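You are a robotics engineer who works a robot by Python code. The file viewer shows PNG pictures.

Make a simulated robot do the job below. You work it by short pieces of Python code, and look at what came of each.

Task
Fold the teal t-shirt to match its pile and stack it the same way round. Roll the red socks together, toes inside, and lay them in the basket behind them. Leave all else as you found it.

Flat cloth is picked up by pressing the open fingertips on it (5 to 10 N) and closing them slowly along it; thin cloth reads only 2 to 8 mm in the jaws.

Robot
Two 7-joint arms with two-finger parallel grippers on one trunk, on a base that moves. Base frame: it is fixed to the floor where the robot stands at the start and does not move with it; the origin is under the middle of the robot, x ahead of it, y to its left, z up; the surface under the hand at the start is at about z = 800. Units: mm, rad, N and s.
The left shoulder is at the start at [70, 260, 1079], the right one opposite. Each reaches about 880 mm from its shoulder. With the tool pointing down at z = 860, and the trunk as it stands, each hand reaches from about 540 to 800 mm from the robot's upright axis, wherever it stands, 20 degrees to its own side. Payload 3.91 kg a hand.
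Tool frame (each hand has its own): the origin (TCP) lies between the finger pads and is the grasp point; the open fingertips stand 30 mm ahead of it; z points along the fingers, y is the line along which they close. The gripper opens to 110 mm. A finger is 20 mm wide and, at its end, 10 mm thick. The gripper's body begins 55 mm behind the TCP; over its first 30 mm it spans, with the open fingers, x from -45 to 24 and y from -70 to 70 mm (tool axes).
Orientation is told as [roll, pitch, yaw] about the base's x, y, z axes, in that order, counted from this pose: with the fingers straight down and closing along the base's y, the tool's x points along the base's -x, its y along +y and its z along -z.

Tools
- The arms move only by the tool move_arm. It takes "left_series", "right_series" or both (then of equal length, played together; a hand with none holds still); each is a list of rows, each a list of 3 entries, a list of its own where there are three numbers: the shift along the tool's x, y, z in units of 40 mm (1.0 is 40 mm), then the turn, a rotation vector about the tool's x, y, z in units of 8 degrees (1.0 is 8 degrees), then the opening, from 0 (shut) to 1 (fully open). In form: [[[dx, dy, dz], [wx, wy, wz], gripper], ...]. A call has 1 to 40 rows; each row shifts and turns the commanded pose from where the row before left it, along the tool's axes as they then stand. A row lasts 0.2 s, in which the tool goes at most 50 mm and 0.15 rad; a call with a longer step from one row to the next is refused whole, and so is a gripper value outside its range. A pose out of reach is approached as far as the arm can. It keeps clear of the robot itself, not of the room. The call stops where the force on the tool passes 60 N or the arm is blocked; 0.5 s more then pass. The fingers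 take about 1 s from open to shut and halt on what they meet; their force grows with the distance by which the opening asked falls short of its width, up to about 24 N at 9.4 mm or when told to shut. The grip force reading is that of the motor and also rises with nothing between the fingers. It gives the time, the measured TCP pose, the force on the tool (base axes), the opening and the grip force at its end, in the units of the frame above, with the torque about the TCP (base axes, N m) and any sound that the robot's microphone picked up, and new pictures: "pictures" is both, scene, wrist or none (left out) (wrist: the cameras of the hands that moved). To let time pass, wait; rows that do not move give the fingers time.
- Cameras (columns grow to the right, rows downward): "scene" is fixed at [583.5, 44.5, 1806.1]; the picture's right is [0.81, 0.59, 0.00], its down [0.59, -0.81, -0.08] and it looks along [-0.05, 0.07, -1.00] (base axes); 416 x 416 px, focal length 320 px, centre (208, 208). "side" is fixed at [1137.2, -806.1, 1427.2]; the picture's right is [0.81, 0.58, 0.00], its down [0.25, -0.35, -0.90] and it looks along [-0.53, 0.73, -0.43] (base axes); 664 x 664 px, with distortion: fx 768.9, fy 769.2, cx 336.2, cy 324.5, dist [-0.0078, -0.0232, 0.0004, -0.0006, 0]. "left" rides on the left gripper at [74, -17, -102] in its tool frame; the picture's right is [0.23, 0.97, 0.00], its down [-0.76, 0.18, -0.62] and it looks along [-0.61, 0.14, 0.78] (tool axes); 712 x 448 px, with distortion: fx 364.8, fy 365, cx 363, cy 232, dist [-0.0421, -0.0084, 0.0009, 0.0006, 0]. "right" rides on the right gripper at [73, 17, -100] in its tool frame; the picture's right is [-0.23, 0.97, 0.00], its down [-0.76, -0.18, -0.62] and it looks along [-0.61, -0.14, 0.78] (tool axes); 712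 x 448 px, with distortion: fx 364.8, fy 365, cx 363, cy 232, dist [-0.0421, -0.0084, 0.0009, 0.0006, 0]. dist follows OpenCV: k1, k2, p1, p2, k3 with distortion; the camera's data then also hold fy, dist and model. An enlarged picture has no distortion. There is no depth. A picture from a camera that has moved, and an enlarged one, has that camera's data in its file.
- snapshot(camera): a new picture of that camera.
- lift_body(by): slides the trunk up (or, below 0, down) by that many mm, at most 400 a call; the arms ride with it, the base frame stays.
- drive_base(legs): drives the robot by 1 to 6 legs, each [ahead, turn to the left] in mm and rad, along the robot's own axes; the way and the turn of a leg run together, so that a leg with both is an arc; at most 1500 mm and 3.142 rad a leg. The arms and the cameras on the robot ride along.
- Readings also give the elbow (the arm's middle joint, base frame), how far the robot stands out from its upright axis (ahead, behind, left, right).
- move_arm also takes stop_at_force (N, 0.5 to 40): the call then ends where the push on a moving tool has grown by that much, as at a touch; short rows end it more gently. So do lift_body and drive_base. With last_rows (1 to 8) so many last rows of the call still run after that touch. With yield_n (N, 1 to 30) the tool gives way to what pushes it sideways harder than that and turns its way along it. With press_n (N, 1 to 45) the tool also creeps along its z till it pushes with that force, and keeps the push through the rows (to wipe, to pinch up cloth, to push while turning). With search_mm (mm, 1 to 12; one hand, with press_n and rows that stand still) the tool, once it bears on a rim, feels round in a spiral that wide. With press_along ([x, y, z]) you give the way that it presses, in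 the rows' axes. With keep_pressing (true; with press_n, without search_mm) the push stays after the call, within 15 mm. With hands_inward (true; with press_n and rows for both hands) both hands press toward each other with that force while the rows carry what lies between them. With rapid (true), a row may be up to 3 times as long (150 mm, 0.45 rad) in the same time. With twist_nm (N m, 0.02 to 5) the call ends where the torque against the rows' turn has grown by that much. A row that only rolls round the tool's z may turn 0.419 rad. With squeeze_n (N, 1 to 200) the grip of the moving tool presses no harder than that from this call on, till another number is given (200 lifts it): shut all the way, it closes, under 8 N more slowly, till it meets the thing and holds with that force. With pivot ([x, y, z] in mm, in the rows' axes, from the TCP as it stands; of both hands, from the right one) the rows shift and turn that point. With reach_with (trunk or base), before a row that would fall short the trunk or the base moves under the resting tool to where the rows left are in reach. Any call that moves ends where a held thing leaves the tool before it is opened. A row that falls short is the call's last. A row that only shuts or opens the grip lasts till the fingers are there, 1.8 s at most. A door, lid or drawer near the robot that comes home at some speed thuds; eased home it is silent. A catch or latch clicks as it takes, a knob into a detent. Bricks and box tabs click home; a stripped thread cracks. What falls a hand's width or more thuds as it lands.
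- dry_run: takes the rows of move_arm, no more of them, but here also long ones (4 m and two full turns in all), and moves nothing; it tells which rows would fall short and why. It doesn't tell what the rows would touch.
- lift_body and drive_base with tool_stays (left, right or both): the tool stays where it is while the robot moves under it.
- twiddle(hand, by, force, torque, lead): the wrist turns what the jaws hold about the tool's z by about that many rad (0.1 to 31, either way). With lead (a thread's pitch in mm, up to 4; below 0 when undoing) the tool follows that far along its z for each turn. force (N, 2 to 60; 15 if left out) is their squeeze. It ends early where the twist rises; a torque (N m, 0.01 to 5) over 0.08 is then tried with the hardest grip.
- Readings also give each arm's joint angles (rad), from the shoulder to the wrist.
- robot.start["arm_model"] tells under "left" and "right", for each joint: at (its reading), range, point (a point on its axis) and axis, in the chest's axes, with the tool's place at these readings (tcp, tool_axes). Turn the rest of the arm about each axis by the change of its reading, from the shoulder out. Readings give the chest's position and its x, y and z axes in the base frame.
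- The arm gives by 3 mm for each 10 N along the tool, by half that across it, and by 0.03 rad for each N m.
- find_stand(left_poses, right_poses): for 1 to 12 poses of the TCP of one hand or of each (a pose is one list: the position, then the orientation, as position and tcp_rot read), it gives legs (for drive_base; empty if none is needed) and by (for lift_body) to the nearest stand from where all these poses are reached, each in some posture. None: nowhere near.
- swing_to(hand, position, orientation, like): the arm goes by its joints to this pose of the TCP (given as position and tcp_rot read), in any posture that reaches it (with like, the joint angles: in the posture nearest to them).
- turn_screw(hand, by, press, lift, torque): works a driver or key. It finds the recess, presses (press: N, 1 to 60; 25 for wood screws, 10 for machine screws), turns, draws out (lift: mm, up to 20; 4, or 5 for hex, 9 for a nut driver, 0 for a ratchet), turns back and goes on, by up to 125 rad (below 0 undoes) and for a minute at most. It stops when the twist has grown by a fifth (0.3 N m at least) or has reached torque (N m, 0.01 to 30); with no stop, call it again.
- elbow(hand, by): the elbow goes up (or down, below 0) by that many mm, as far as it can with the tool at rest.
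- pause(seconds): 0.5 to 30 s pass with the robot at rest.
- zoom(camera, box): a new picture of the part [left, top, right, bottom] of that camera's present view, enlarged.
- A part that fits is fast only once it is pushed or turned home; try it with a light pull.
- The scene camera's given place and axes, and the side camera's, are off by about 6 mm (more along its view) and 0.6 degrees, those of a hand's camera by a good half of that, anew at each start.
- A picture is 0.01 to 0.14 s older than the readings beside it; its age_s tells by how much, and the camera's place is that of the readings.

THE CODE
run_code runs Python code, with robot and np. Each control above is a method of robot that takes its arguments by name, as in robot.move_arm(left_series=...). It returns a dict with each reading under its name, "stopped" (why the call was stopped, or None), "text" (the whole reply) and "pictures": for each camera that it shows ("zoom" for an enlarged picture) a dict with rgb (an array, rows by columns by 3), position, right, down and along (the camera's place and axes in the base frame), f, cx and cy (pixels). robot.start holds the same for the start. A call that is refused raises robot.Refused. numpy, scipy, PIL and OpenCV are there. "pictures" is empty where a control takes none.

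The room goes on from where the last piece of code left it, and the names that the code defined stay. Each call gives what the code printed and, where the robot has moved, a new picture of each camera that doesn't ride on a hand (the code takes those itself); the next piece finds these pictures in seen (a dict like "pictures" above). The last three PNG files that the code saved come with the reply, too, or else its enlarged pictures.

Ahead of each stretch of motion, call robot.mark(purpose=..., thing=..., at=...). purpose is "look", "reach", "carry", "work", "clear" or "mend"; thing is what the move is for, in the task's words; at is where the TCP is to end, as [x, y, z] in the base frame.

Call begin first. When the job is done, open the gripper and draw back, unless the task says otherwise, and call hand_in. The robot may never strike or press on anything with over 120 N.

Request:
begin()

```text
The code runs in /workdir/runs/start0.
clock: 0.0
left_position: [513.5, 370.7, 979.6]
left_tcp_rot: [0.0, -0.002, 0.0]
left_wrist_force: [0.0, 0.0, 0.0]
left_ft_torque: [0.0, 0.0, 0.0]
left_opening: 109.9
left_grip_force: 0.1
left_joint angles: [-0.789, 2.436, 0.831, 1.765, -1.286, 0.522, 2.487]
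left_elbow: [300.0, 488.0, 1277.0]
right_position: [314.3, -36.9, 1020.1]
right_tcp_rot: [-0.002, 0.002, 0.002]
right_wrist_force: [0.0, 0.0, 0.0]
right_ft_torque: [0.0, 0.0, 0.0]
right_opening: 109.9
right_grip_force: 0.1
right_joint angles: [2.262, 0.133, -1.499, 2.246, -1.211, 0.62, -2.457]
right_elbow: [361.0, -279.0, 1322.0]
trunk travel left (down, up): [-589.0, 351.0]
robot x, y, heading: [1.0, -1.8, -0.001]
stands out: [570.0, 280.0, 570.0, 350.0]
chest position: [0.2, 0.2, 1078.7]
chest axes: [[1.0, 0.0, -0.0001], [0.0, 1.0, -0.0001], [0.0001, 0.0001, 1.0]]
at 0 s; pictures: scene, side
```

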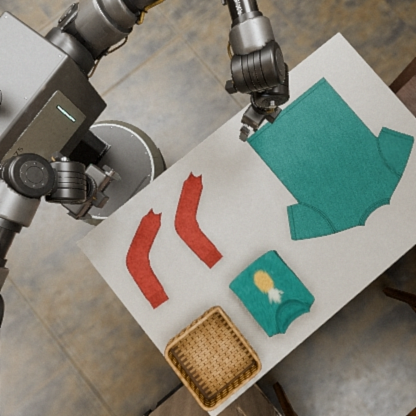

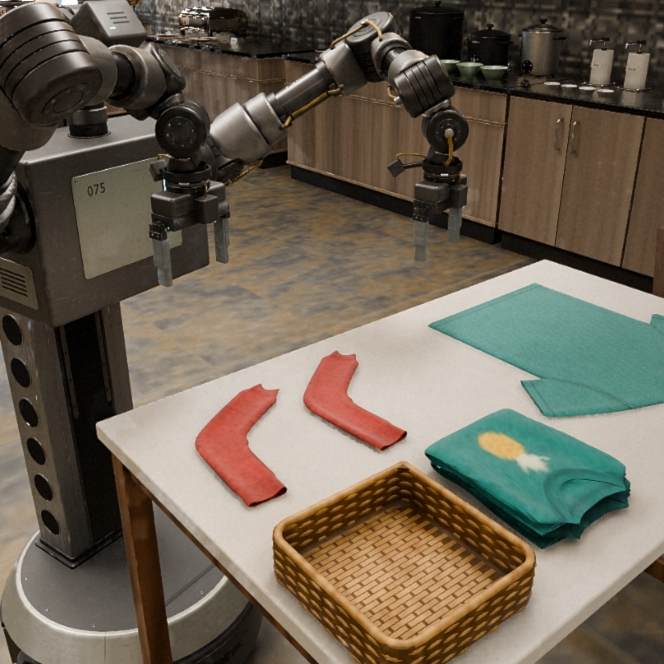

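```python
import numpy as np, cv2
from PIL import Image
print(robot.start.keys())
for k,v in robot.start['pictures'].items():
    print(k,{a:(b if a!='rgb' else b.shape) for a,b in v.items()})
def save(p,name,scale=1):
    im=Image.fromarray(np.asarray(p['rgb'] if isinstance(p,dict) else p).astype(np.uint8))
    if scale!=1: im=im.resize((int(im.width*scale),int(im.height*scale)),Image.LANCZOS)
    im.save(name)
z1=robot.zoom(camera='scene',box=[225,55,416,246])
z2=robot.zoom(camera='scene',box=[215,235,325,345])
z3=robot.zoom(camera='scene',box=[100,160,260,320])
for i,z in enumerate([z1,z2,z3]):
    p=z['pictures']['zoom']
    print({a:(b if a!='rgb' else b.shape) for a,b in p.items()})
    save(p,f'z{i}.png')
print(robot.start['arm_model'])
```

```text
dict_keys(['stopped', 'text', 'clock', 'left_position', 'left_tcp_rot', 'left_wrist_force', 'left_ft_torque', 'left_opening', 'left_grip_force', 'left_joint angles', 'left_elbow', 'right_position', 'right_tcp_rot', 'right_wrist_force', 'right_ft_torque', 'right_opening', 'right_grip_force', 'right_joint angles', 'right_elbow', 'trunk travel left (down, up)', 'robot x, y, heading', 'stands out', 'chest position', 'chest axes', 'pictures', 'arm_model'])
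scene {'position': array([ 583.5,   44.5, 1806.1]), 'right': array([0.8095, 0.5871, 0.    ]), 'down': array([ 0.5851, -0.8067, -0.0834]), 'along': array([-0.049 ,  0.0675, -0.9965]), 'f': 319.9, 'cx': 208.0, 'cy': 208.0, 'age_s': 0.054, 'rgb': (416, 416, 3)}
right {'position': array([ 241.4,  -20.4, 1120. ]), 'right': array([ 2.258e-01,  9.741e-01, -9.000e-04]), 'down': array([ 0.763 , -0.1762,  0.622 ]), 'along': array([ 0.6058, -0.1412, -0.783 ]), 'f': 364.8, 'cx': 363.0, 'cy': 232.0, 'fy': 365.0, 'dist': array([-0.0421, -0.0084,  0.0009,  0.0006,  0.    ]), 'model': 'radial', 'age_s': 0.031, 'rgb': (448, 712, 3)}
left {'position': array([ 440. ,  353.1, 1080.1]), 'right': array([-2.272e-01,  9.738e-01, -1.000e-04]), 'down': array([0.7614, 0.1777, 0.6234]), 'along': array([ 0.6072,  0.1416, -0.7818]), 'f': 364.8, 'cx': 363.0, 'cy': 232.0, 'fy': 365.0, 'dist': array([-0.0421, -0.0084,  0.0009,  0.0006,  0.    ]), 'model': 'radial', 'age_s': 0.043, 'rgb': (448, 712, 3)}
side {'position': array([1137.2, -806.1, 1427.2]), 'right': array([0.8128, 0.5825, 0.    ]), 'down': array([ 0.2492, -0.3477, -0.9039]), 'along': array([-0.5266,  0.7347, -0.4277]), 'f': 768.9, 'cx': 336.2, 'cy': 324.5, 'fy': 769.2, 'dist': array([-0.0078, -0.0232,  0.0004, -0.0006,  0.    ]), 'model': 'radial', 'age_s': 0.03, 'rgb': (664, 664, 3)}
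{'position': array([ 583.5,   44.5, 1806.1]), 'right': array([0.8095, 0.5871, 0.    ]), 'down': array([ 0.5851, -0.8067, -0.0834]), 'along': array([-0.049 ,  0.0675, -0.9965]), 'f': 696.7, 'cx': -37.0, 'cy': 333.2, 'age_s': 0.054, 'rgb': (416, 416, 3)}
{'position': array([ 583.5,   44.5, 1806.1]), 'right': array([0.8095, 0.5871, 0.    ]), 'down': array([ 0.5851, -0.8067, -0.0834]), 'along': array([-0.049 ,  0.0675, -0.9965]), 'f': 1209.7, 'cx': -26.5, 'cy': -102.1, 'age_s': 0.054, 'rgb': (416, 416, 3)}
{'position': array([ 583.5,   44.5, 1806.1]), 'right': array([0.8095, 0.5871, 0.    ]), 'down': array([ 0.5851, -0.8067, -0.0834]), 'along': array([-0.049 ,  0.0675, -0.9965]), 'f': 831.7, 'cx': 280.8, 'cy': 124.8, 'age_s': 0.054, 'rgb': (416, 416, 3)}
{'left': {'at': [-0.78871, 2.43648, 0.83147, 1.76488, -1.28701, 0.52255, 2.48744], 'range': [[-1.15192, 2.96706], [-0.40143, 2.56563], [-2.56563, 2.56563], [0.03491, 2.51327], [-1.46608, 1.46608], [-2.00713, 2.00713], [-3.00197, 3.00197]], 'point': [[69.8, 187.6, 0.1], [69.8, 260.0, 0.1], [131.2, 333.6, 61.1], [299.5, 487.8, 198.9], [482.1, 347.0, 158.4], [512.9, 370.5, 91.2], [513.0, 370.5, 36.2]], 'axis': [[0.0, -1.0, -0.0001], [0.7049, 0.0001, -0.7093], [-0.5402, -0.6481, -0.5369], [0.211, 0.5132, -0.8319], [-0.6872, -0.5274, -0.4997], [-0.6083, 0.7937, -0.0012], [-0.0012, 0.0006, 1.0]], 'slides': [False, False, False, False, False, False, False], 'tcp': [513.2, 370.4, -98.8], 'tool_axes': [[-1.0, 0.0003, -0.0012], [0.0003, 1.0, -0.0006], [0.0012, -0.0006, -1.0]]}, 'right': {'at': [2.26195, 0.13212, -1.49959, 2.24694, -1.21091, 0.61959, -2.45742], 'range': [[-1.15192, 2.96706], [-0.40143, 2.56563], [-2.56563, 2.56563], [0.03491, 2.51327], [-1.46608, 1.46608], [-2.00713, 2.00713], [-3.00197, 3.00197]], 'point': [[69.8, -187.9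, 0.1], [69.8, -260.3, 0.0], [156.5, -275.3, 71.8], [360.6, -279.5, 243.5], [279.3, -65.4, 194.8], [314.1, -37.0, 131.6], [314.1, -37.0, 76.6]], 'axis': [[0.0, -1.0, -0.0001], [0.6375, 0.0001, -0.7705], [0.7638, -0.1317, 0.6319], [-0.6431, -0.0706, 0.7625], [0.6307, 0.516, 0.5797], [-0.633, 0.7742, -0.0004], [-0.0007, -0.0011, -1.0]], 'slides': [False, False, False, False, False, False, False], 'tcp': [314.0, -37.2, -58.4], 'tool_axes': [[-1.0, -0.0013, 0.0007], [-0.0013, 1.0, -0.0011], [-0.0007, -0.0011, -1.0]]}}
at 0 s; pictures: z0.png, z1.png, z2.png
```

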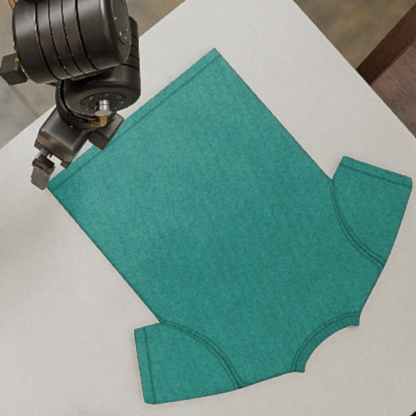

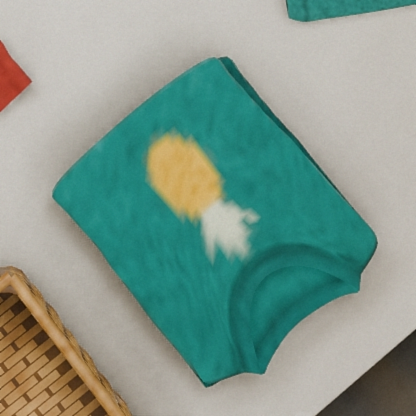

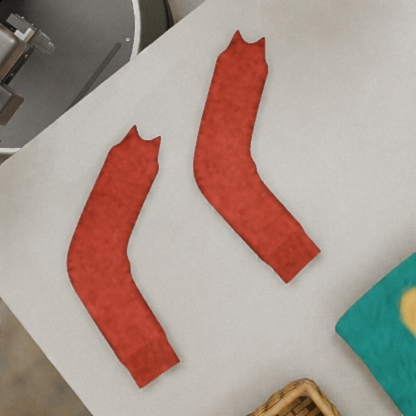

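```python
z1=robot.zoom(camera='side',box=[415,375,645,575])
z2=robot.zoom(camera='side',box=[180,320,420,530])
for i,z in enumerate([z1,z2]):
    p=z['pictures']['zoom']
    print({a:(b if a!='rgb' else b.shape) for a,b in p.items()})
    save(p,f'z{i}.png',1.5)
save(np.vstack([robot.start['pictures']['left']['rgb'],robot.start['pictures']['right']['rgb']]),'z2.png',1.3)
```

```text
{'position': array([1137.2, -806.1, 1427.2]), 'right': array([0.8128, 0.5825, 0.    ]), 'down': array([ 0.2492, -0.3477, -0.9039]), 'along': array([-0.5266,  0.7347, -0.4277]), 'f': 2207.2, 'cx': -226.4, 'cy': -101.3, 'age_s': 0.03, 'rgb': (664, 664, 3)}
{'position': array([1137.2, -806.1, 1427.2]), 'right': array([0.8128, 0.5825, 0.    ]), 'down': array([ 0.2492, -0.3477, -0.9039]), 'along': array([-0.5266,  0.7347, -0.4277]), 'f': 2125.4, 'cx': 432.0, 'cy': 54.1, 'age_s': 0.03, 'rgb': (664, 664, 3)}
at 0 s; pictures: z0.png, z1.png, z2.png
```

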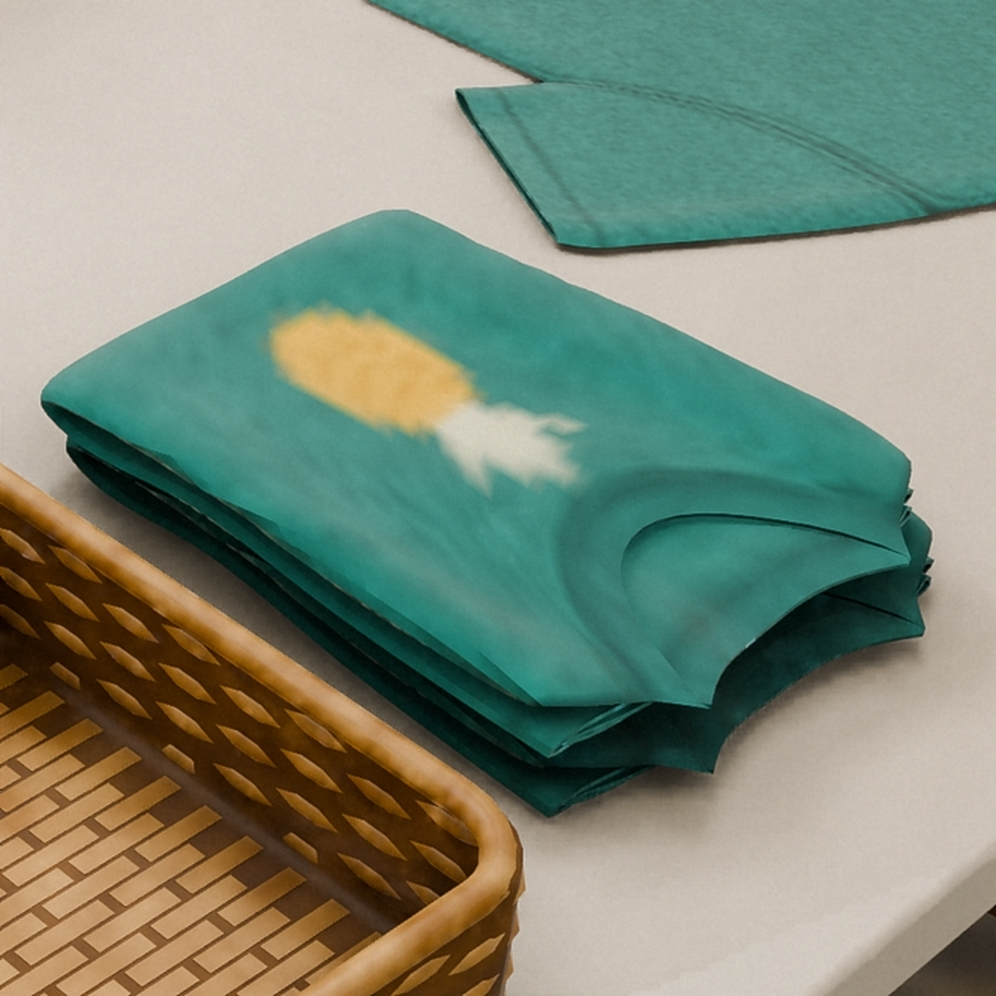

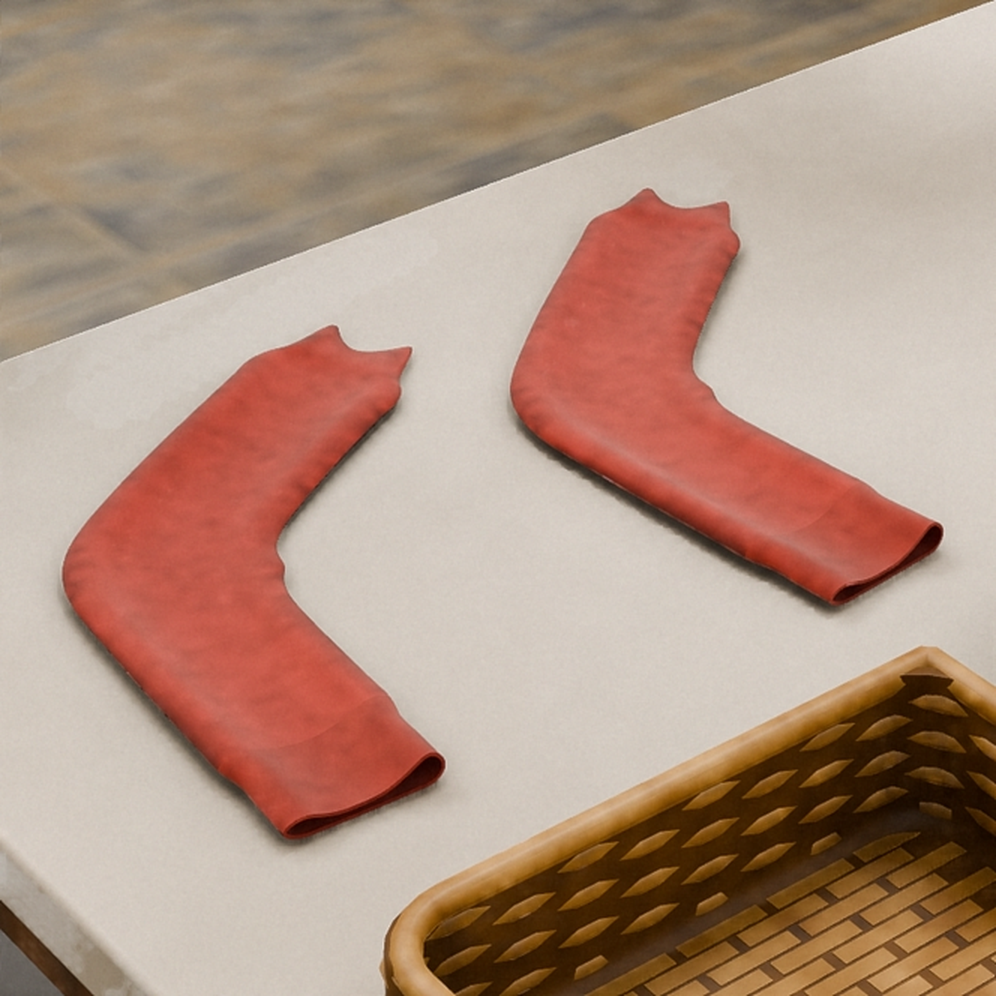

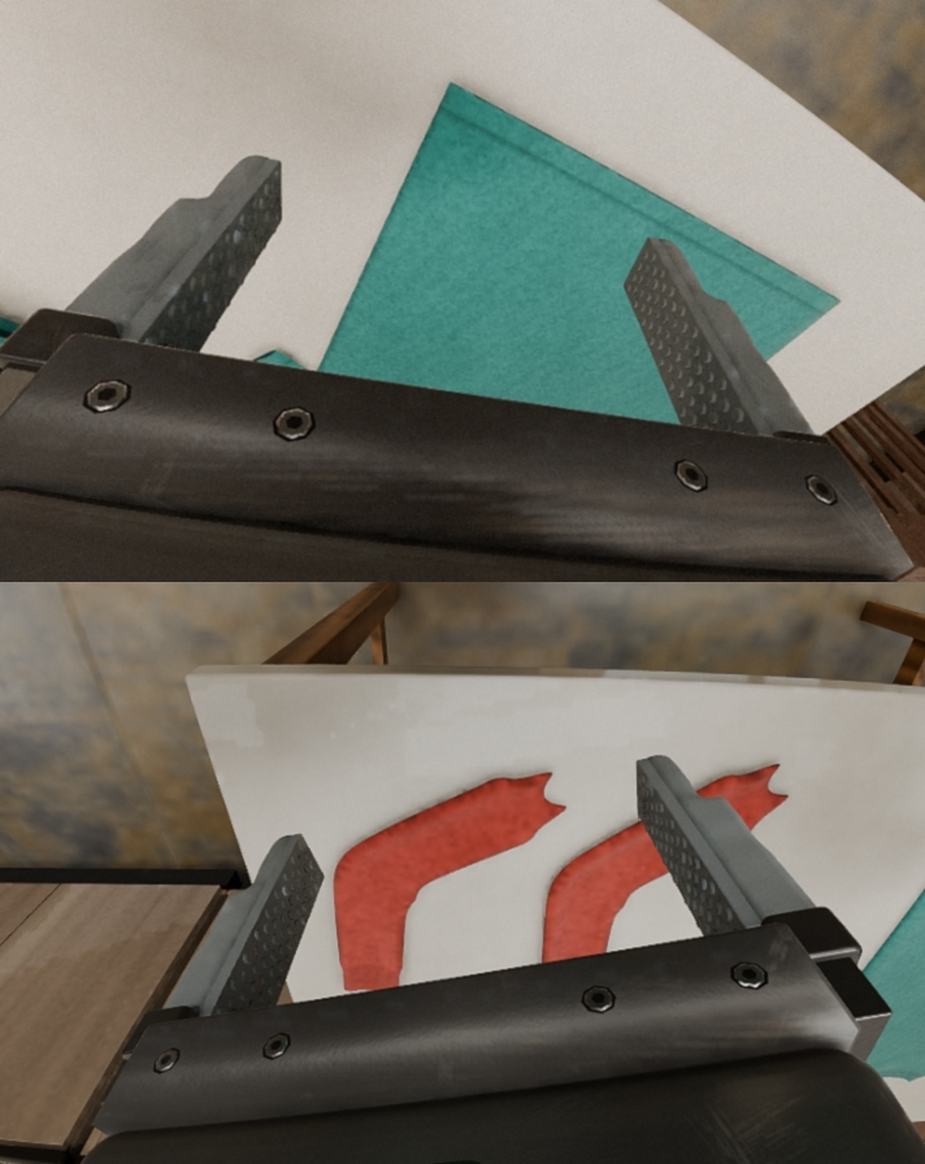

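```python
from scipy.spatial.transform import Rotation as Rot
from PIL import ImageDraw
def proj(p,X):
    X=np.asarray(X,float); d=X-p['position']
    x=d@p['right']; y=d@p['down']; z=d@p['along']
    x=x/z;y=y/z
    if 'dist' in p and p['dist'] is not None:
        k1,k2,p1,p2,k3=p['dist']; r2=x*x+y*y
        rad=1+k1*r2+k2*r2**2+k3*r2**3
        x,y=x*rad+2*p1*x*y+p2*(r2+2*x*x), y*rad+p1*(r2+2*y*y)+2*p2*x*y
    return np.stack([p['f']*x+p['cx'],p.get('fy',p['f'])*y+p['cy']],-1)
def ray(p,uv):
    uv=np.asarray(uv,float)
    if 'dist' in p and p['dist'] is not None:
        K=np.array([[p['f'],0,p['cx']],[0,p.get('fy',p['f']),p['cy']],[0,0,1]])
        x,y=cv2.undistortPoints(uv.reshape(1,1,2),K,np.array(p['dist'])).ravel()
    else:
        x=(uv[0]-p['cx'])/p['f'];y=(uv[1]-p['cy'])/p['f']
    d=x*p['right']+y*p['down']+p['along']
    return d/np.linalg.norm(d)
def back(p,uv,z=800):
    d=ray(p,uv); t=(z-p['position'][2])/d[2]
    return p['position']+t*d
def tri(pairs):
    A=np.zeros((3,3));b=np.zeros(3)
    for p,uv in pairs:
        d=ray(p,uv);M=np.eye(3)-np.outer(d,d);A+=M;b+=M@p['position']
    X=np.linalg.solve(A,b)
    return X,[float(np.linalg.norm(np.cross(X-p['position'],ray(p,uv)))) for p,uv in pairs]
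def rect(p,x0,x1,y0,y1,z=800,s=2.0,grid=50,name=None):
    # up = +x, left = +y
    H=int((x1-x0)*s);W=int((y1-y0)*s)
    xs=x1-(np.arange(H)+.5)/s; ys=y1-(np.arange(W)+.5)/s
    X,Y=np.meshgrid(xs,ys,indexing='ij')
    uv=proj(p,np.stack([X,Y,np.full_like(X,z)],-1)).astype(np.float32)
    im=cv2.remap(np.ascontiguousarray(p['rgb']),uv[...,0]-.5,uv[...,1]-.5,cv2.INTER_CUBIC)
    if not grid and name is None: return im
    im=Image.fromarray(im);dr=ImageDraw.Draw(im,'RGBA')
    if grid:
        for x in range(int(np.ceil(x0/grid))*grid,int(x1)+1,grid):
            dr.line([(0,(x1-x)*s),(W,(x1-x)*s)],fill=(0,0,255,70));dr.text((2,(x1-x)*s),str(x),fill=(0,0,0,255))
        for y in range(int(np.ceil(y0/grid))*grid,int(y1)+1,grid):
            dr.line([((y1-y)*s,0),((y1-y)*s,H)],fill=(0,0,255,70));dr.text(((y1-y)*s+2,2),str(y),fill=(0,0,0,255))
    if name: im.save(name)
    return np.array(im)
S0=robot.start['pictures']
rect(S0['scene'],250,1100,-500,750,s=1.0,name='a.png')
rect(S0['side'],250,1100,-500,750,s=1.0,name='b.png')
```

```text
at 0 s; pictures: a.png, b.png
```

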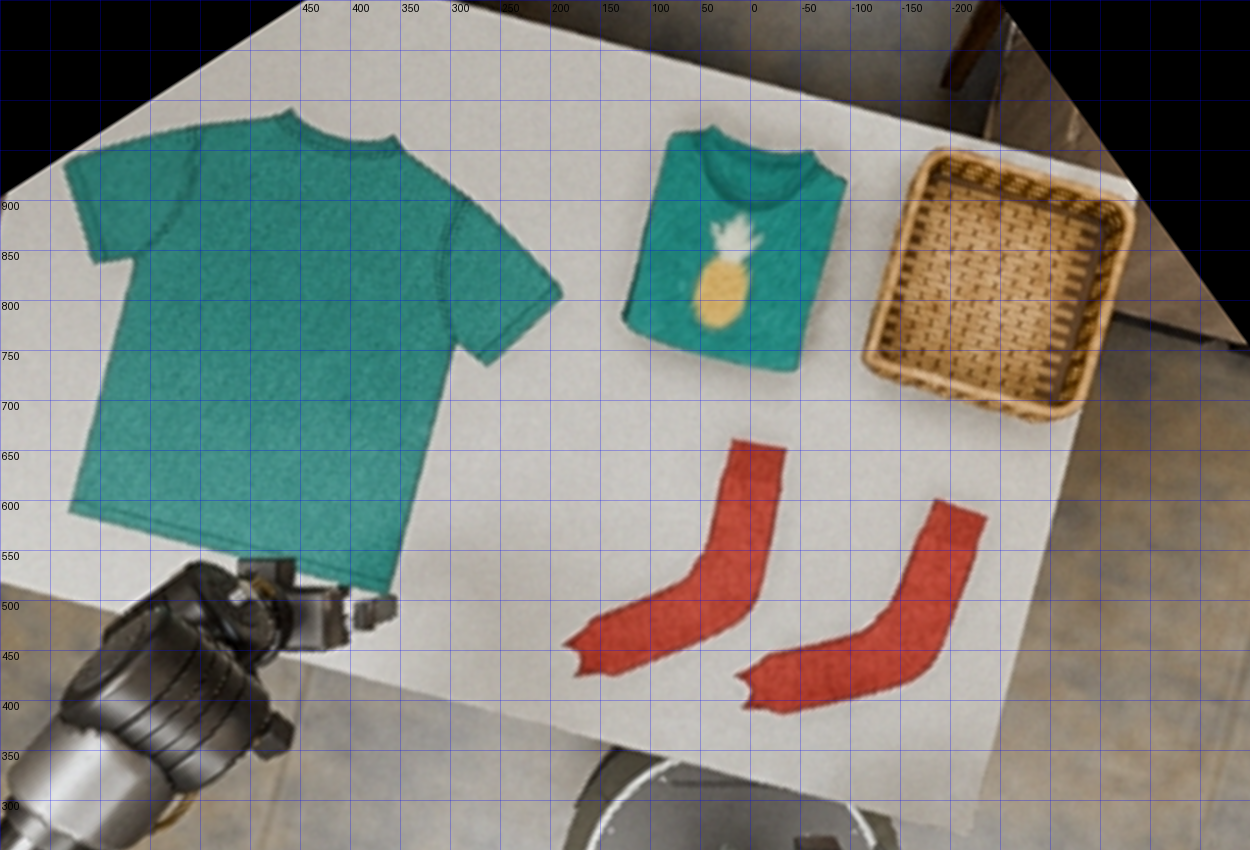

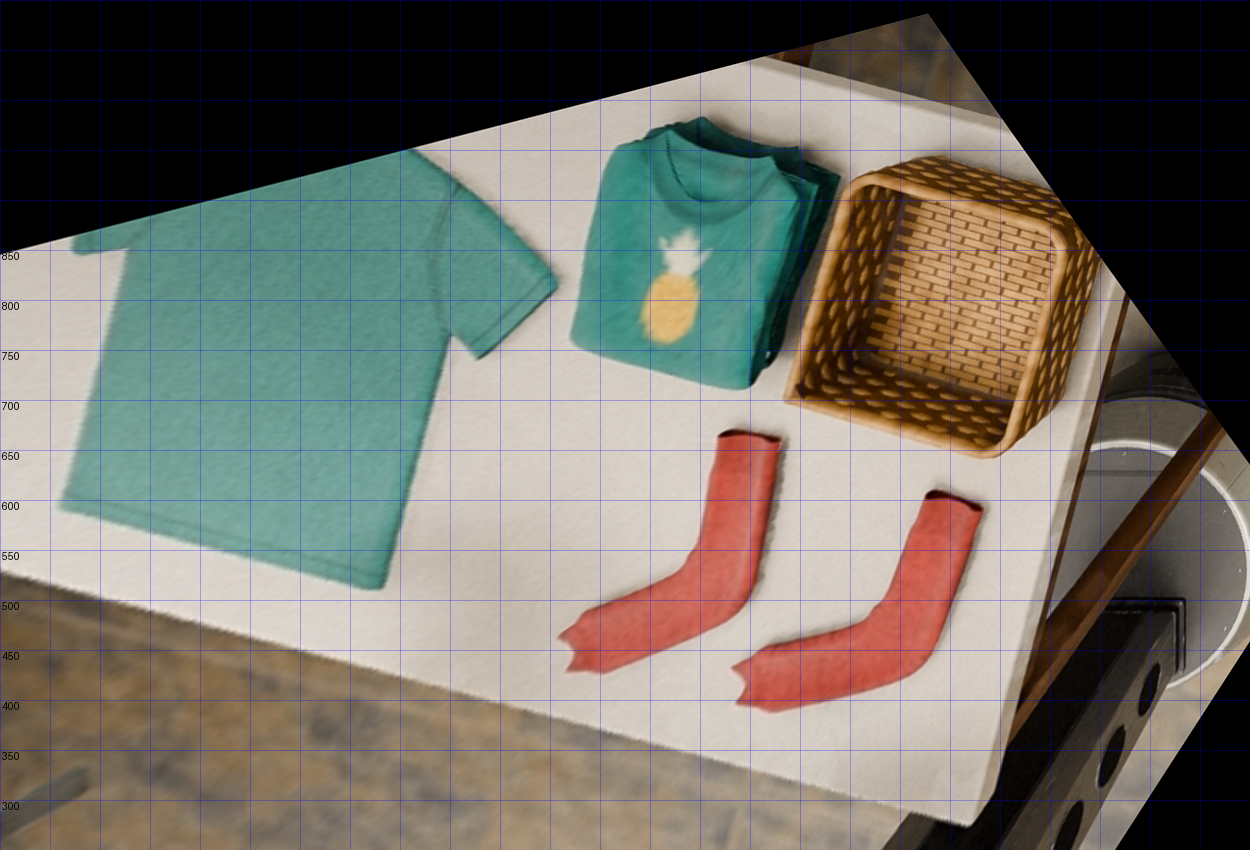

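```python
TH=np.radians(-14.0)
U=np.array([np.cos(TH),np.sin(TH),0]);V=np.array([-np.sin(TH),np.cos(TH),0]);Z=np.array([0,0,1.])
def W(u,v,z): return u*U+v*V+z*Z
def T(X): X=np.asarray(X,float); return np.array([X@U,X@V,X[2]])
def rectT(p,u0,u1,v0,v1,z=800,s=2.0,grid=50,name=None):
    H=int((u1-u0)*s);Wd=int((v1-v0)*s)
    us=u1-(np.arange(H)+.5)/s; vs=v1-(np.arange(Wd)+.5)/s
    A,B=np.meshgrid(us,vs,indexing='ij')
    P=A[...,None]*U+B[...,None]*V+z*Z
    uv=proj(p,P).astype(np.float32)
    im=cv2.remap(np.ascontiguousarray(p['rgb']),uv[...,0]-.5,uv[...,1]-.5,cv2.INTER_CUBIC)
    if not grid and name is None: return im
    im=Image.fromarray(im);dr=ImageDraw.Draw(im,'RGBA')
    if grid:
        for x in range(int(np.ceil(u0/grid))*grid,int(u1)+1,grid):
            dr.line([(0,(u1-x)*s),(Wd,(u1-x)*s)],fill=(0,0,255,60));dr.text((2,(u1-x)*s),str(x),fill=(255,255,0,255))
        for y in range(int(np.ceil(v0/grid))*grid,int(v1)+1,grid):
            dr.line([((v1-y)*s,0),((v1-y)*s,H)],fill=(0,0,255,60));dr.text(((v1-y)*s+2,2),str(y),fill=(255,255,0,255))
    if name: im.save(name)
    return np.array(im)
def zoomat(cam,u0,u1,v0,v1,z=800,zz=None):
    p=S0[cam]
    pts=np.array([W(a,b,c) for a in (u0,u1) for b in (v0,v1) for c in (z,zz or z)])
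    uv=proj(p,pts); h,w=p['rgb'].shape[:2]
    l,t=np.maximum(uv.min(0),0); r,b=np.minimum(uv.max(0),[w,h])
    return robot.zoom(camera=cam,box=[int(l),int(t),int(r),int(b)])['pictures']['zoom']
def top(u0,u1,v0,v1,z=800,s=2.0,grid=50,name='a.png',cam='scene',tile=250):
    # mosaic of enlarged tiles
    H=int((u1-u0)*s);Wd=int((v1-v0)*s)
    out=np.zeros((H,Wd,3),np.uint8)
    nu=int(np.ceil((u1-u0)/tile));nv=int(np.ceil((v1-v0)/tile))
    ue=np.round(np.linspace(u0,u1,nu+1));ve=np.round(np.linspace(v0,v1,nv+1))
    for i in range(nu):
        for j in range(nv):
            try:
                p=zoomat(cam,ue[i]-5,ue[i+1]+5,ve[j]-5,ve[j+1]+5,z)
            except Exception as e:
                continue
            im=rectT(p,ue[i],ue[i+1],ve[j],ve[j+1],z,s,0)
            r0=int(round((u1-ue[i+1])*s));c0=int(round((v1-ve[j+1])*s))
            hh=min(im.shape[0],H-r0);ww=min(im.shape[1],Wd-c0)
            out[r0:r0+hh,c0:c0+ww]=im[:hh,:ww]
    raw=out.copy()
    im=Image.fromarray(out);dr=ImageDraw.Draw(im,'RGBA')
    if grid:
        for x in range(int(np.ceil(u0/grid))*grid,int(u1)+1,grid):
            dr.line([(0,(u1-x)*s),(Wd,(u1-x)*s)],fill=(0,0,255,60));dr.text((2,(u1-x)*s),str(x),fill=(255,255,0,255))
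        for y in range(int(np.ceil(v0/grid))*grid,int(v1)+1,grid):
            dr.line([((v1-y)*s,0),((v1-y)*s,H)],fill=(0,0,255,60));dr.text(((v1-y)*s+2,2),str(y),fill=(255,255,0,255))
    if name: im.save(name)
    return raw
shirt0=top(350,900,350,950,z=803,s=2,name='a.png')
pile0=top(660,960,90,340,z=840,s=4,grid=20,name='b.png')
socks0=top(320,700,-130,330,z=805,s=2,name='c.png')
```

```text
at 0 s; pictures: a.png, b.png, c.png
```

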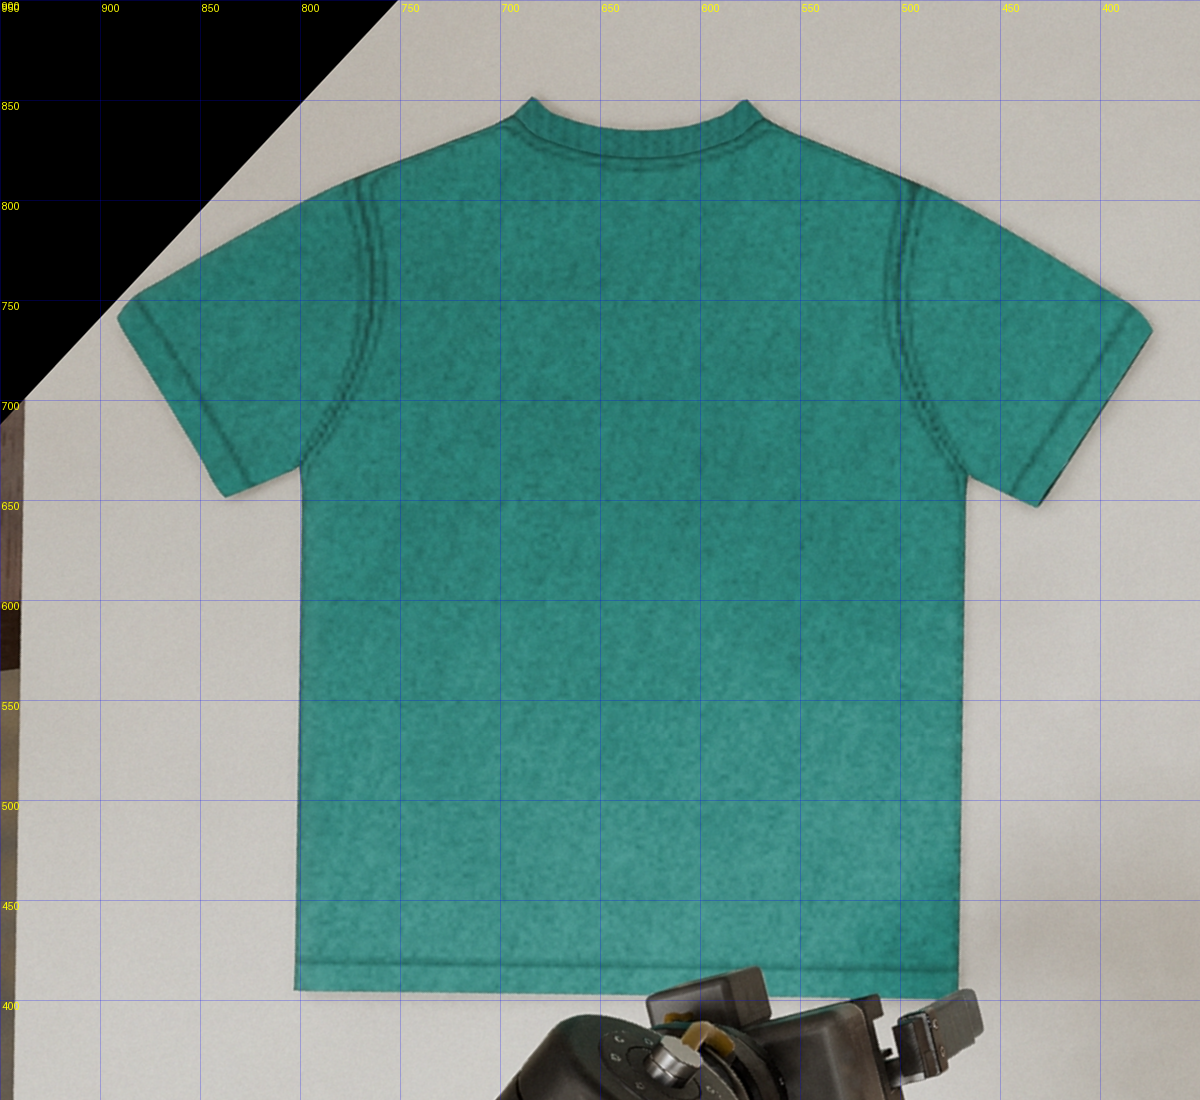

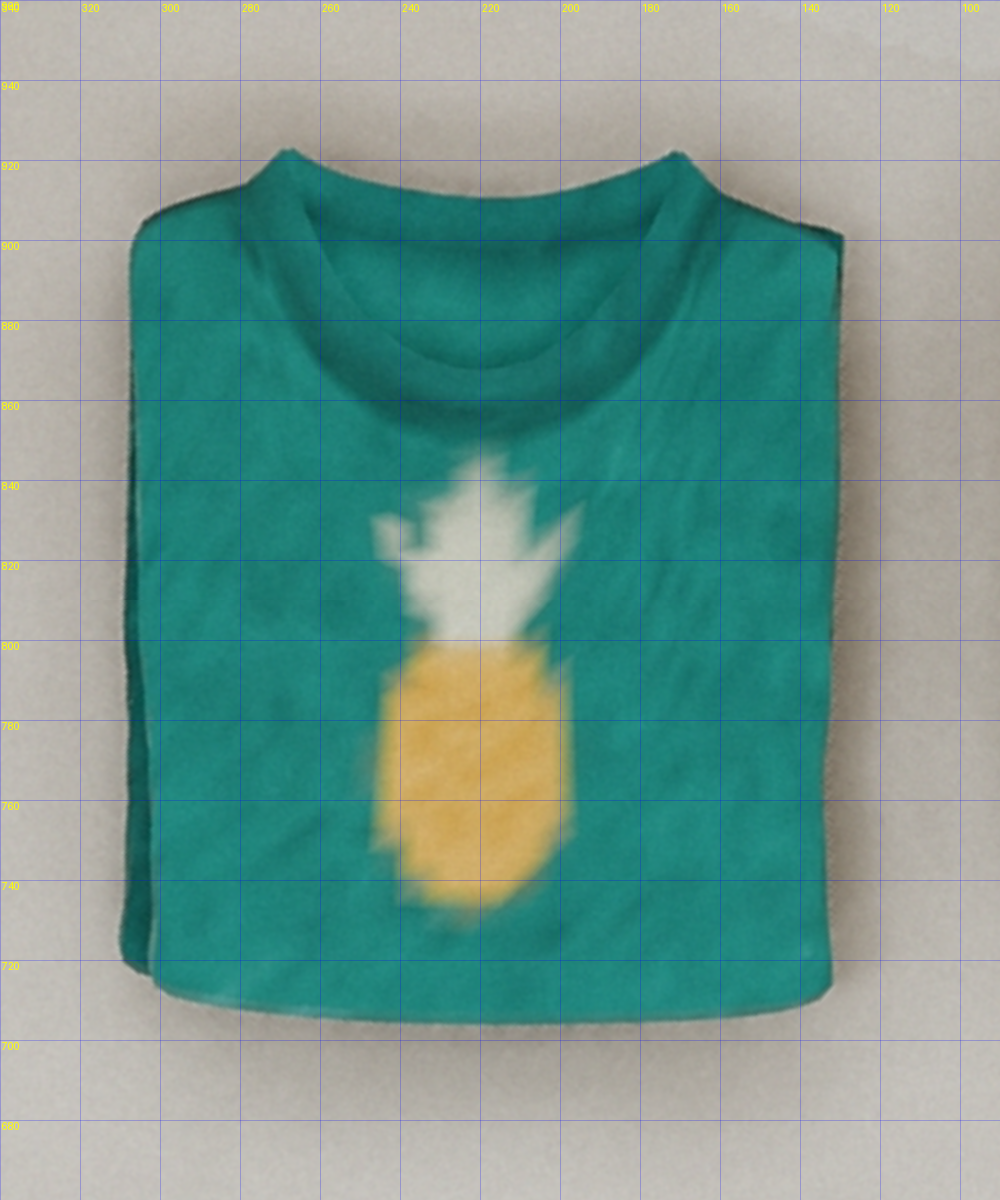

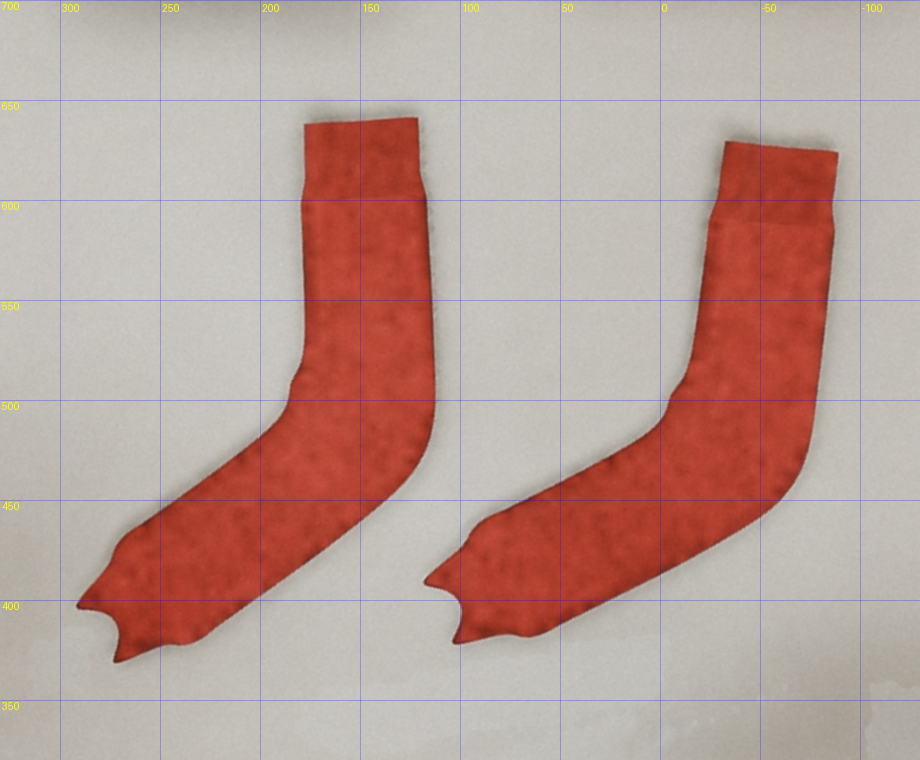

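```python
import time
AM=robot.start['arm_model']
def fk(hand,q,allpts=False):
    m=AM[hand];R=np.eye(3);t=np.zeros(3);pts=[];axs=[]
    for i in range(7):
        a=np.array(m['axis'][i]);a=a/np.linalg.norm(a);p=np.array(m['point'][i])
        pts.append(R@p+t);axs.append(R@a)
        Ri=Rot.from_rotvec(a*(q[i]-m['at'][i])).as_matrix()
        t=R@(p-Ri@p)+t;R=R@Ri
    P=R@np.array(m['tcp'])+t;Rt=R@np.array(m['tool_axes']).T
    if allpts: return P,Rt,np.array(pts),np.array(axs)
    return P,Rt
for h in ('left','right'):
    P,R_,pts,axs=fk(h,AM[h]['at'],True)
    print(h,P,np.round(np.linalg.norm(np.diff(pts,axis=0),axis=1)))
    P,R_,pts,axs=fk(h,np.zeros(7),True)
    print(np.round(P),np.round(R_,2));print(np.round(pts));print(np.round(axs,2))
R0=np.diag([-1.,1,-1])
def Rof(rpy): return Rot.from_euler('xyz',rpy).as_matrix()@R0
def rpyof(R): return Rot.from_matrix(R@R0.T).as_euler('xyz')
# heights by triangulation
pz=robot.zoom(camera='side',box=[415,375,645,575])['pictures']['zoom']
for nm,(u,v),uv in [('collar L',(923,268),(908,561)),('collar R',(922,170.5),(712,708)),('pine',(769,221),(372,370))]:
    a=proj(S0['scene'],W(u,v,840))
    X,e=tri([(S0['scene'],a),(pz,np.array(uv)/1.5)]);print(nm,np.round(T(X),1),np.round(e,1))
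for nm,(u,v),uv in [('sleeve low',(647,432),(457,90)),('sleeve tip',(735,374),(560,245))]:
    a=proj(S0['scene'],W(u,v,803))
    X,e=tri([(S0['scene'],a),(pz,np.array(uv)/1.5)]);print(nm,np.round(T(X),1),np.round(e,1))
print('hem R by left cam',T(back(S0['left'],np.array([451,83])/1.3,803)),'hem L',T(back(S0['left'],np.array([840,300])/1.3,803)))
print('hem R tri',[np.round(x,1) for x in tri([(S0['left'],np.array([451,83])/1.3),(S0['scene'],proj(S0['scene'],W(400,471,803)))])])
print('hem L tri',[np.round(x,1) for x in tri([(S0['left'],np.array([840,300])/1.3),(S0['scene'],proj(S0['scene'],W(405,803,803)))])])
rectT(S0['scene'],-400,1000,-400,1200,z=0,s=.6,grid=100,name='a.png')
rectT(S0['side'],-600,1000,-400,1800,z=0,s=.5,grid=100,name='b.png')
```

```text
left [513.2 370.4 -98.8] [ 72. 114. 267. 234.  78.  55.]
[  70.  260. -878.] [[-1.  0.  0.]
 [ 0.  1.  0.]
 [-0.  0. -1.]]
[[  70.  188.    0.]
 [  70.  260.    0.]
 [  70.  260. -114.]
 [ 101.  260. -378.]
 [  70.  260. -610.]
 [  70.  260. -688.]
 [  70.  260. -743.]]
[[ 0. -1. -0.]
 [ 1.  0.  0.]
 [-0. -0.  1.]
 [-0. -1. -0.]
 [ 1. -0.  0.]
 [-0. -1. -0.]
 [-0. -0.  1.]]
right [314.  -37.2 -58.4] [ 72. 114. 267. 234.  78.  55.]
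[  70. -260. -878.] [[-1. -0. -0.]
 [-0.  1.  0.]
 [ 0.  0. -1.]]
[[  70. -188.    0.]
 [  70. -260.    0.]
 [  70. -260. -113.]
 [ 101. -260. -378.]
 [  70. -260. -610.]
 [  70. -260. -688.]
 [  70. -260. -743.]]
[[ 0. -1. -0.]
 [-1.  0. -0.]
 [ 0.  0. -1.]
 [-0. -1. -0.]
 [-1.  0.  0.]
 [-0. -1. -0.]
 [-0.  0. -1.]]
collar L [933.4 272.8 825.7] [5.8 5.8]
collar R [932.8 174.  825. ] [6.1 6.1]
pine [775.1 225.  831.6] [5.5 5.5]
sleeve low [651.  436.  801.7] [5.2 5.2]
sleeve tip [740.  378.5 798.2] [5.3 5.3]
hem R by left cam [406.42605515 469.3258749  803.        ] hem L [407.77039731 800.23979999 803.        ]
hem R tri [array([503.7, 356.3, 817.6]), array([0.8, 0.8])]
hem L tri [array([588.3, 679.4, 803.4]), array([1.8, 1.8])]
at 0 s; pictures: a.png, b.png
```

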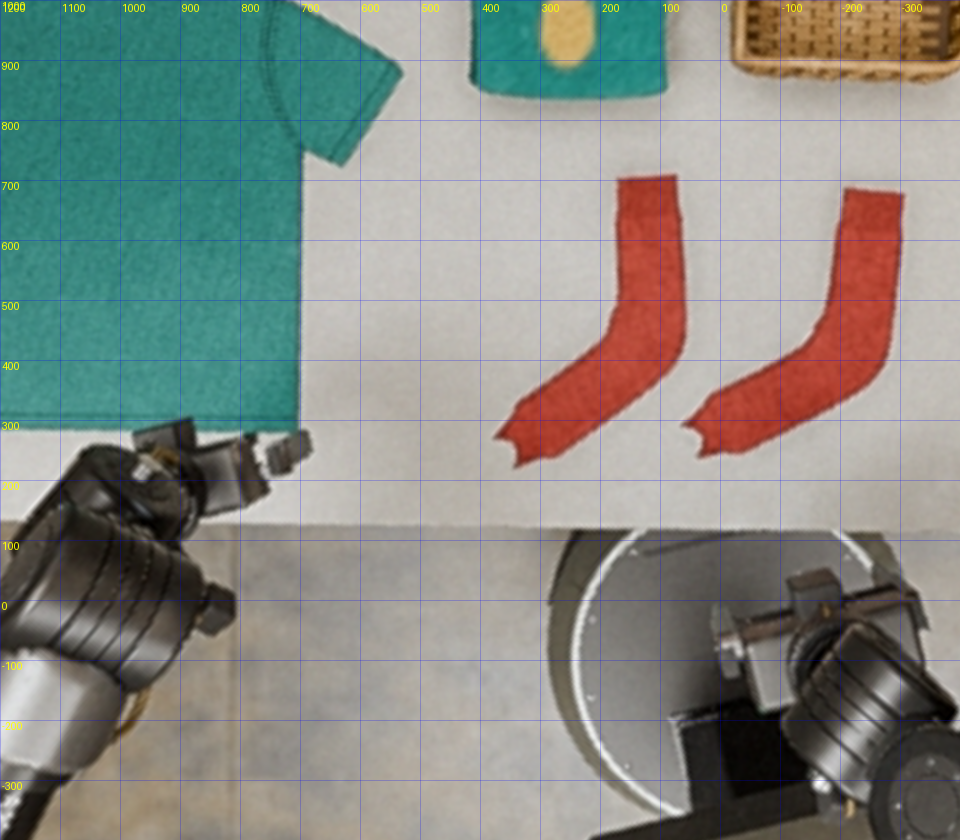

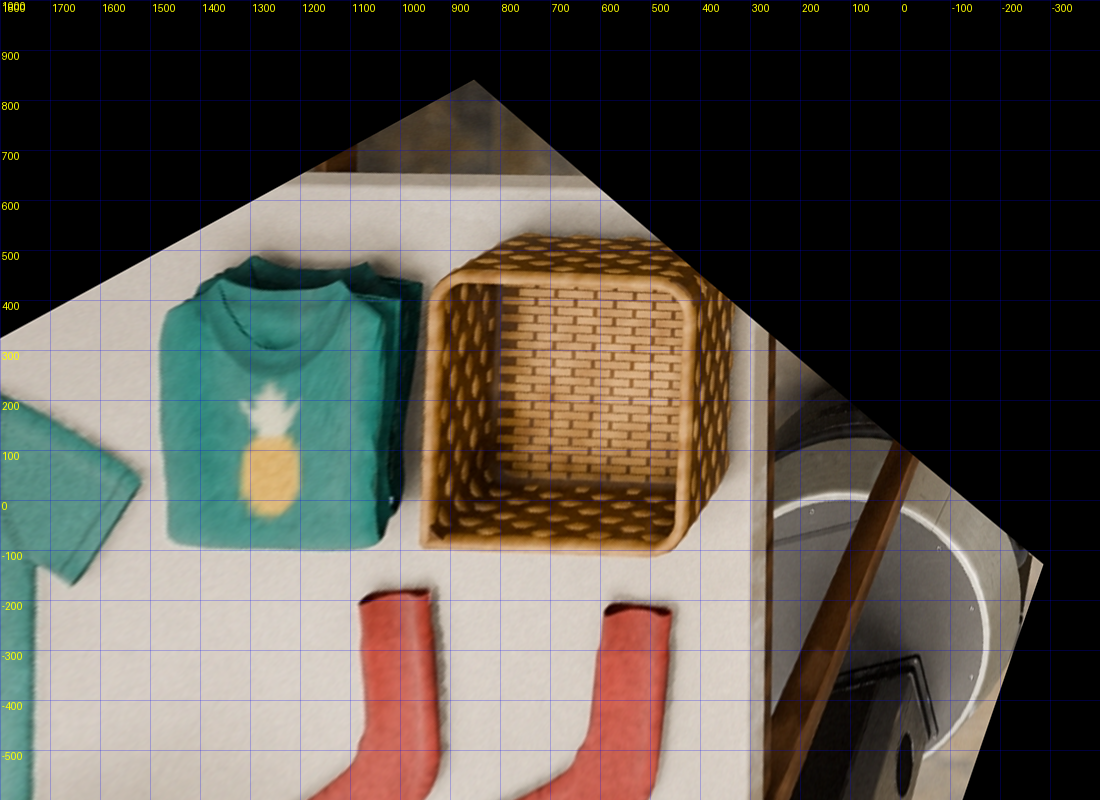

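```python
def drawpts(p,pts,name,scale=1.5):
    im=Image.fromarray(p['rgb']).resize((int(p['rgb'].shape[1]*scale),int(p['rgb'].shape[0]*scale)),Image.LANCZOS);dr=ImageDraw.Draw(im)
    for X in pts:
        if np.ndim(X)==1:
            a=proj(p,X)*scale;dr.ellipse([a[0]-2,a[1]-2,a[0]+2,a[1]+2],outline=(255,0,255))
        else:
            a=proj(p,np.array(X))*scale;dr.line([tuple(x) for x in a],fill=(255,255,0))
    im.save(name)
def boxl(lo,hi):
    L=[]
    for k in range(3):
        o=[i for i in range(3) if i!=k]
        for a in (0,1):
            for b in (0,1):
                p=np.array(lo,float);p[o[0]]=(lo,hi)[a][o[0]];p[o[1]]=(lo,hi)[b][o[1]];q=p.copy();q[k]=hi[k];L.append([p,q])
    return L
items=boxl([-100,-170,900],[150,170,1170])
for h in('left','right'):
    P,R_,pts,axs=fk(h,AM[h]['at'],True);items.append(list(pts+[0,0,1078.7])+[P+[0,0,1078.7]])
    for sy in(-1,1):
        for sx in(-1,1): items.append(P+[0,0,1078.7]+R_@[10*sx,55*sy,30])
drawpts(S0['side'],items,'a.png');drawpts(S0['scene'],items,'b.png',2.4)
print(robot.find_stand(left_poses=[list(W(737,850,830))+[0,0,TH]],right_poses=[list(W(420,775,830))+[0,0,TH]]))
```

```text
{'stopped': None, 'text': 'legs: [[0.0, 1.052], [604.7, 0.0], [0.0, -1.052]]\nby: 0.0', 'legs': [[0.0, 1.052], [604.7, 0.0], [0.0, -1.052]], 'by': 0.0, 'pictures': {}}
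at 0 s; pictures: scene, side, a.png, b.png
```

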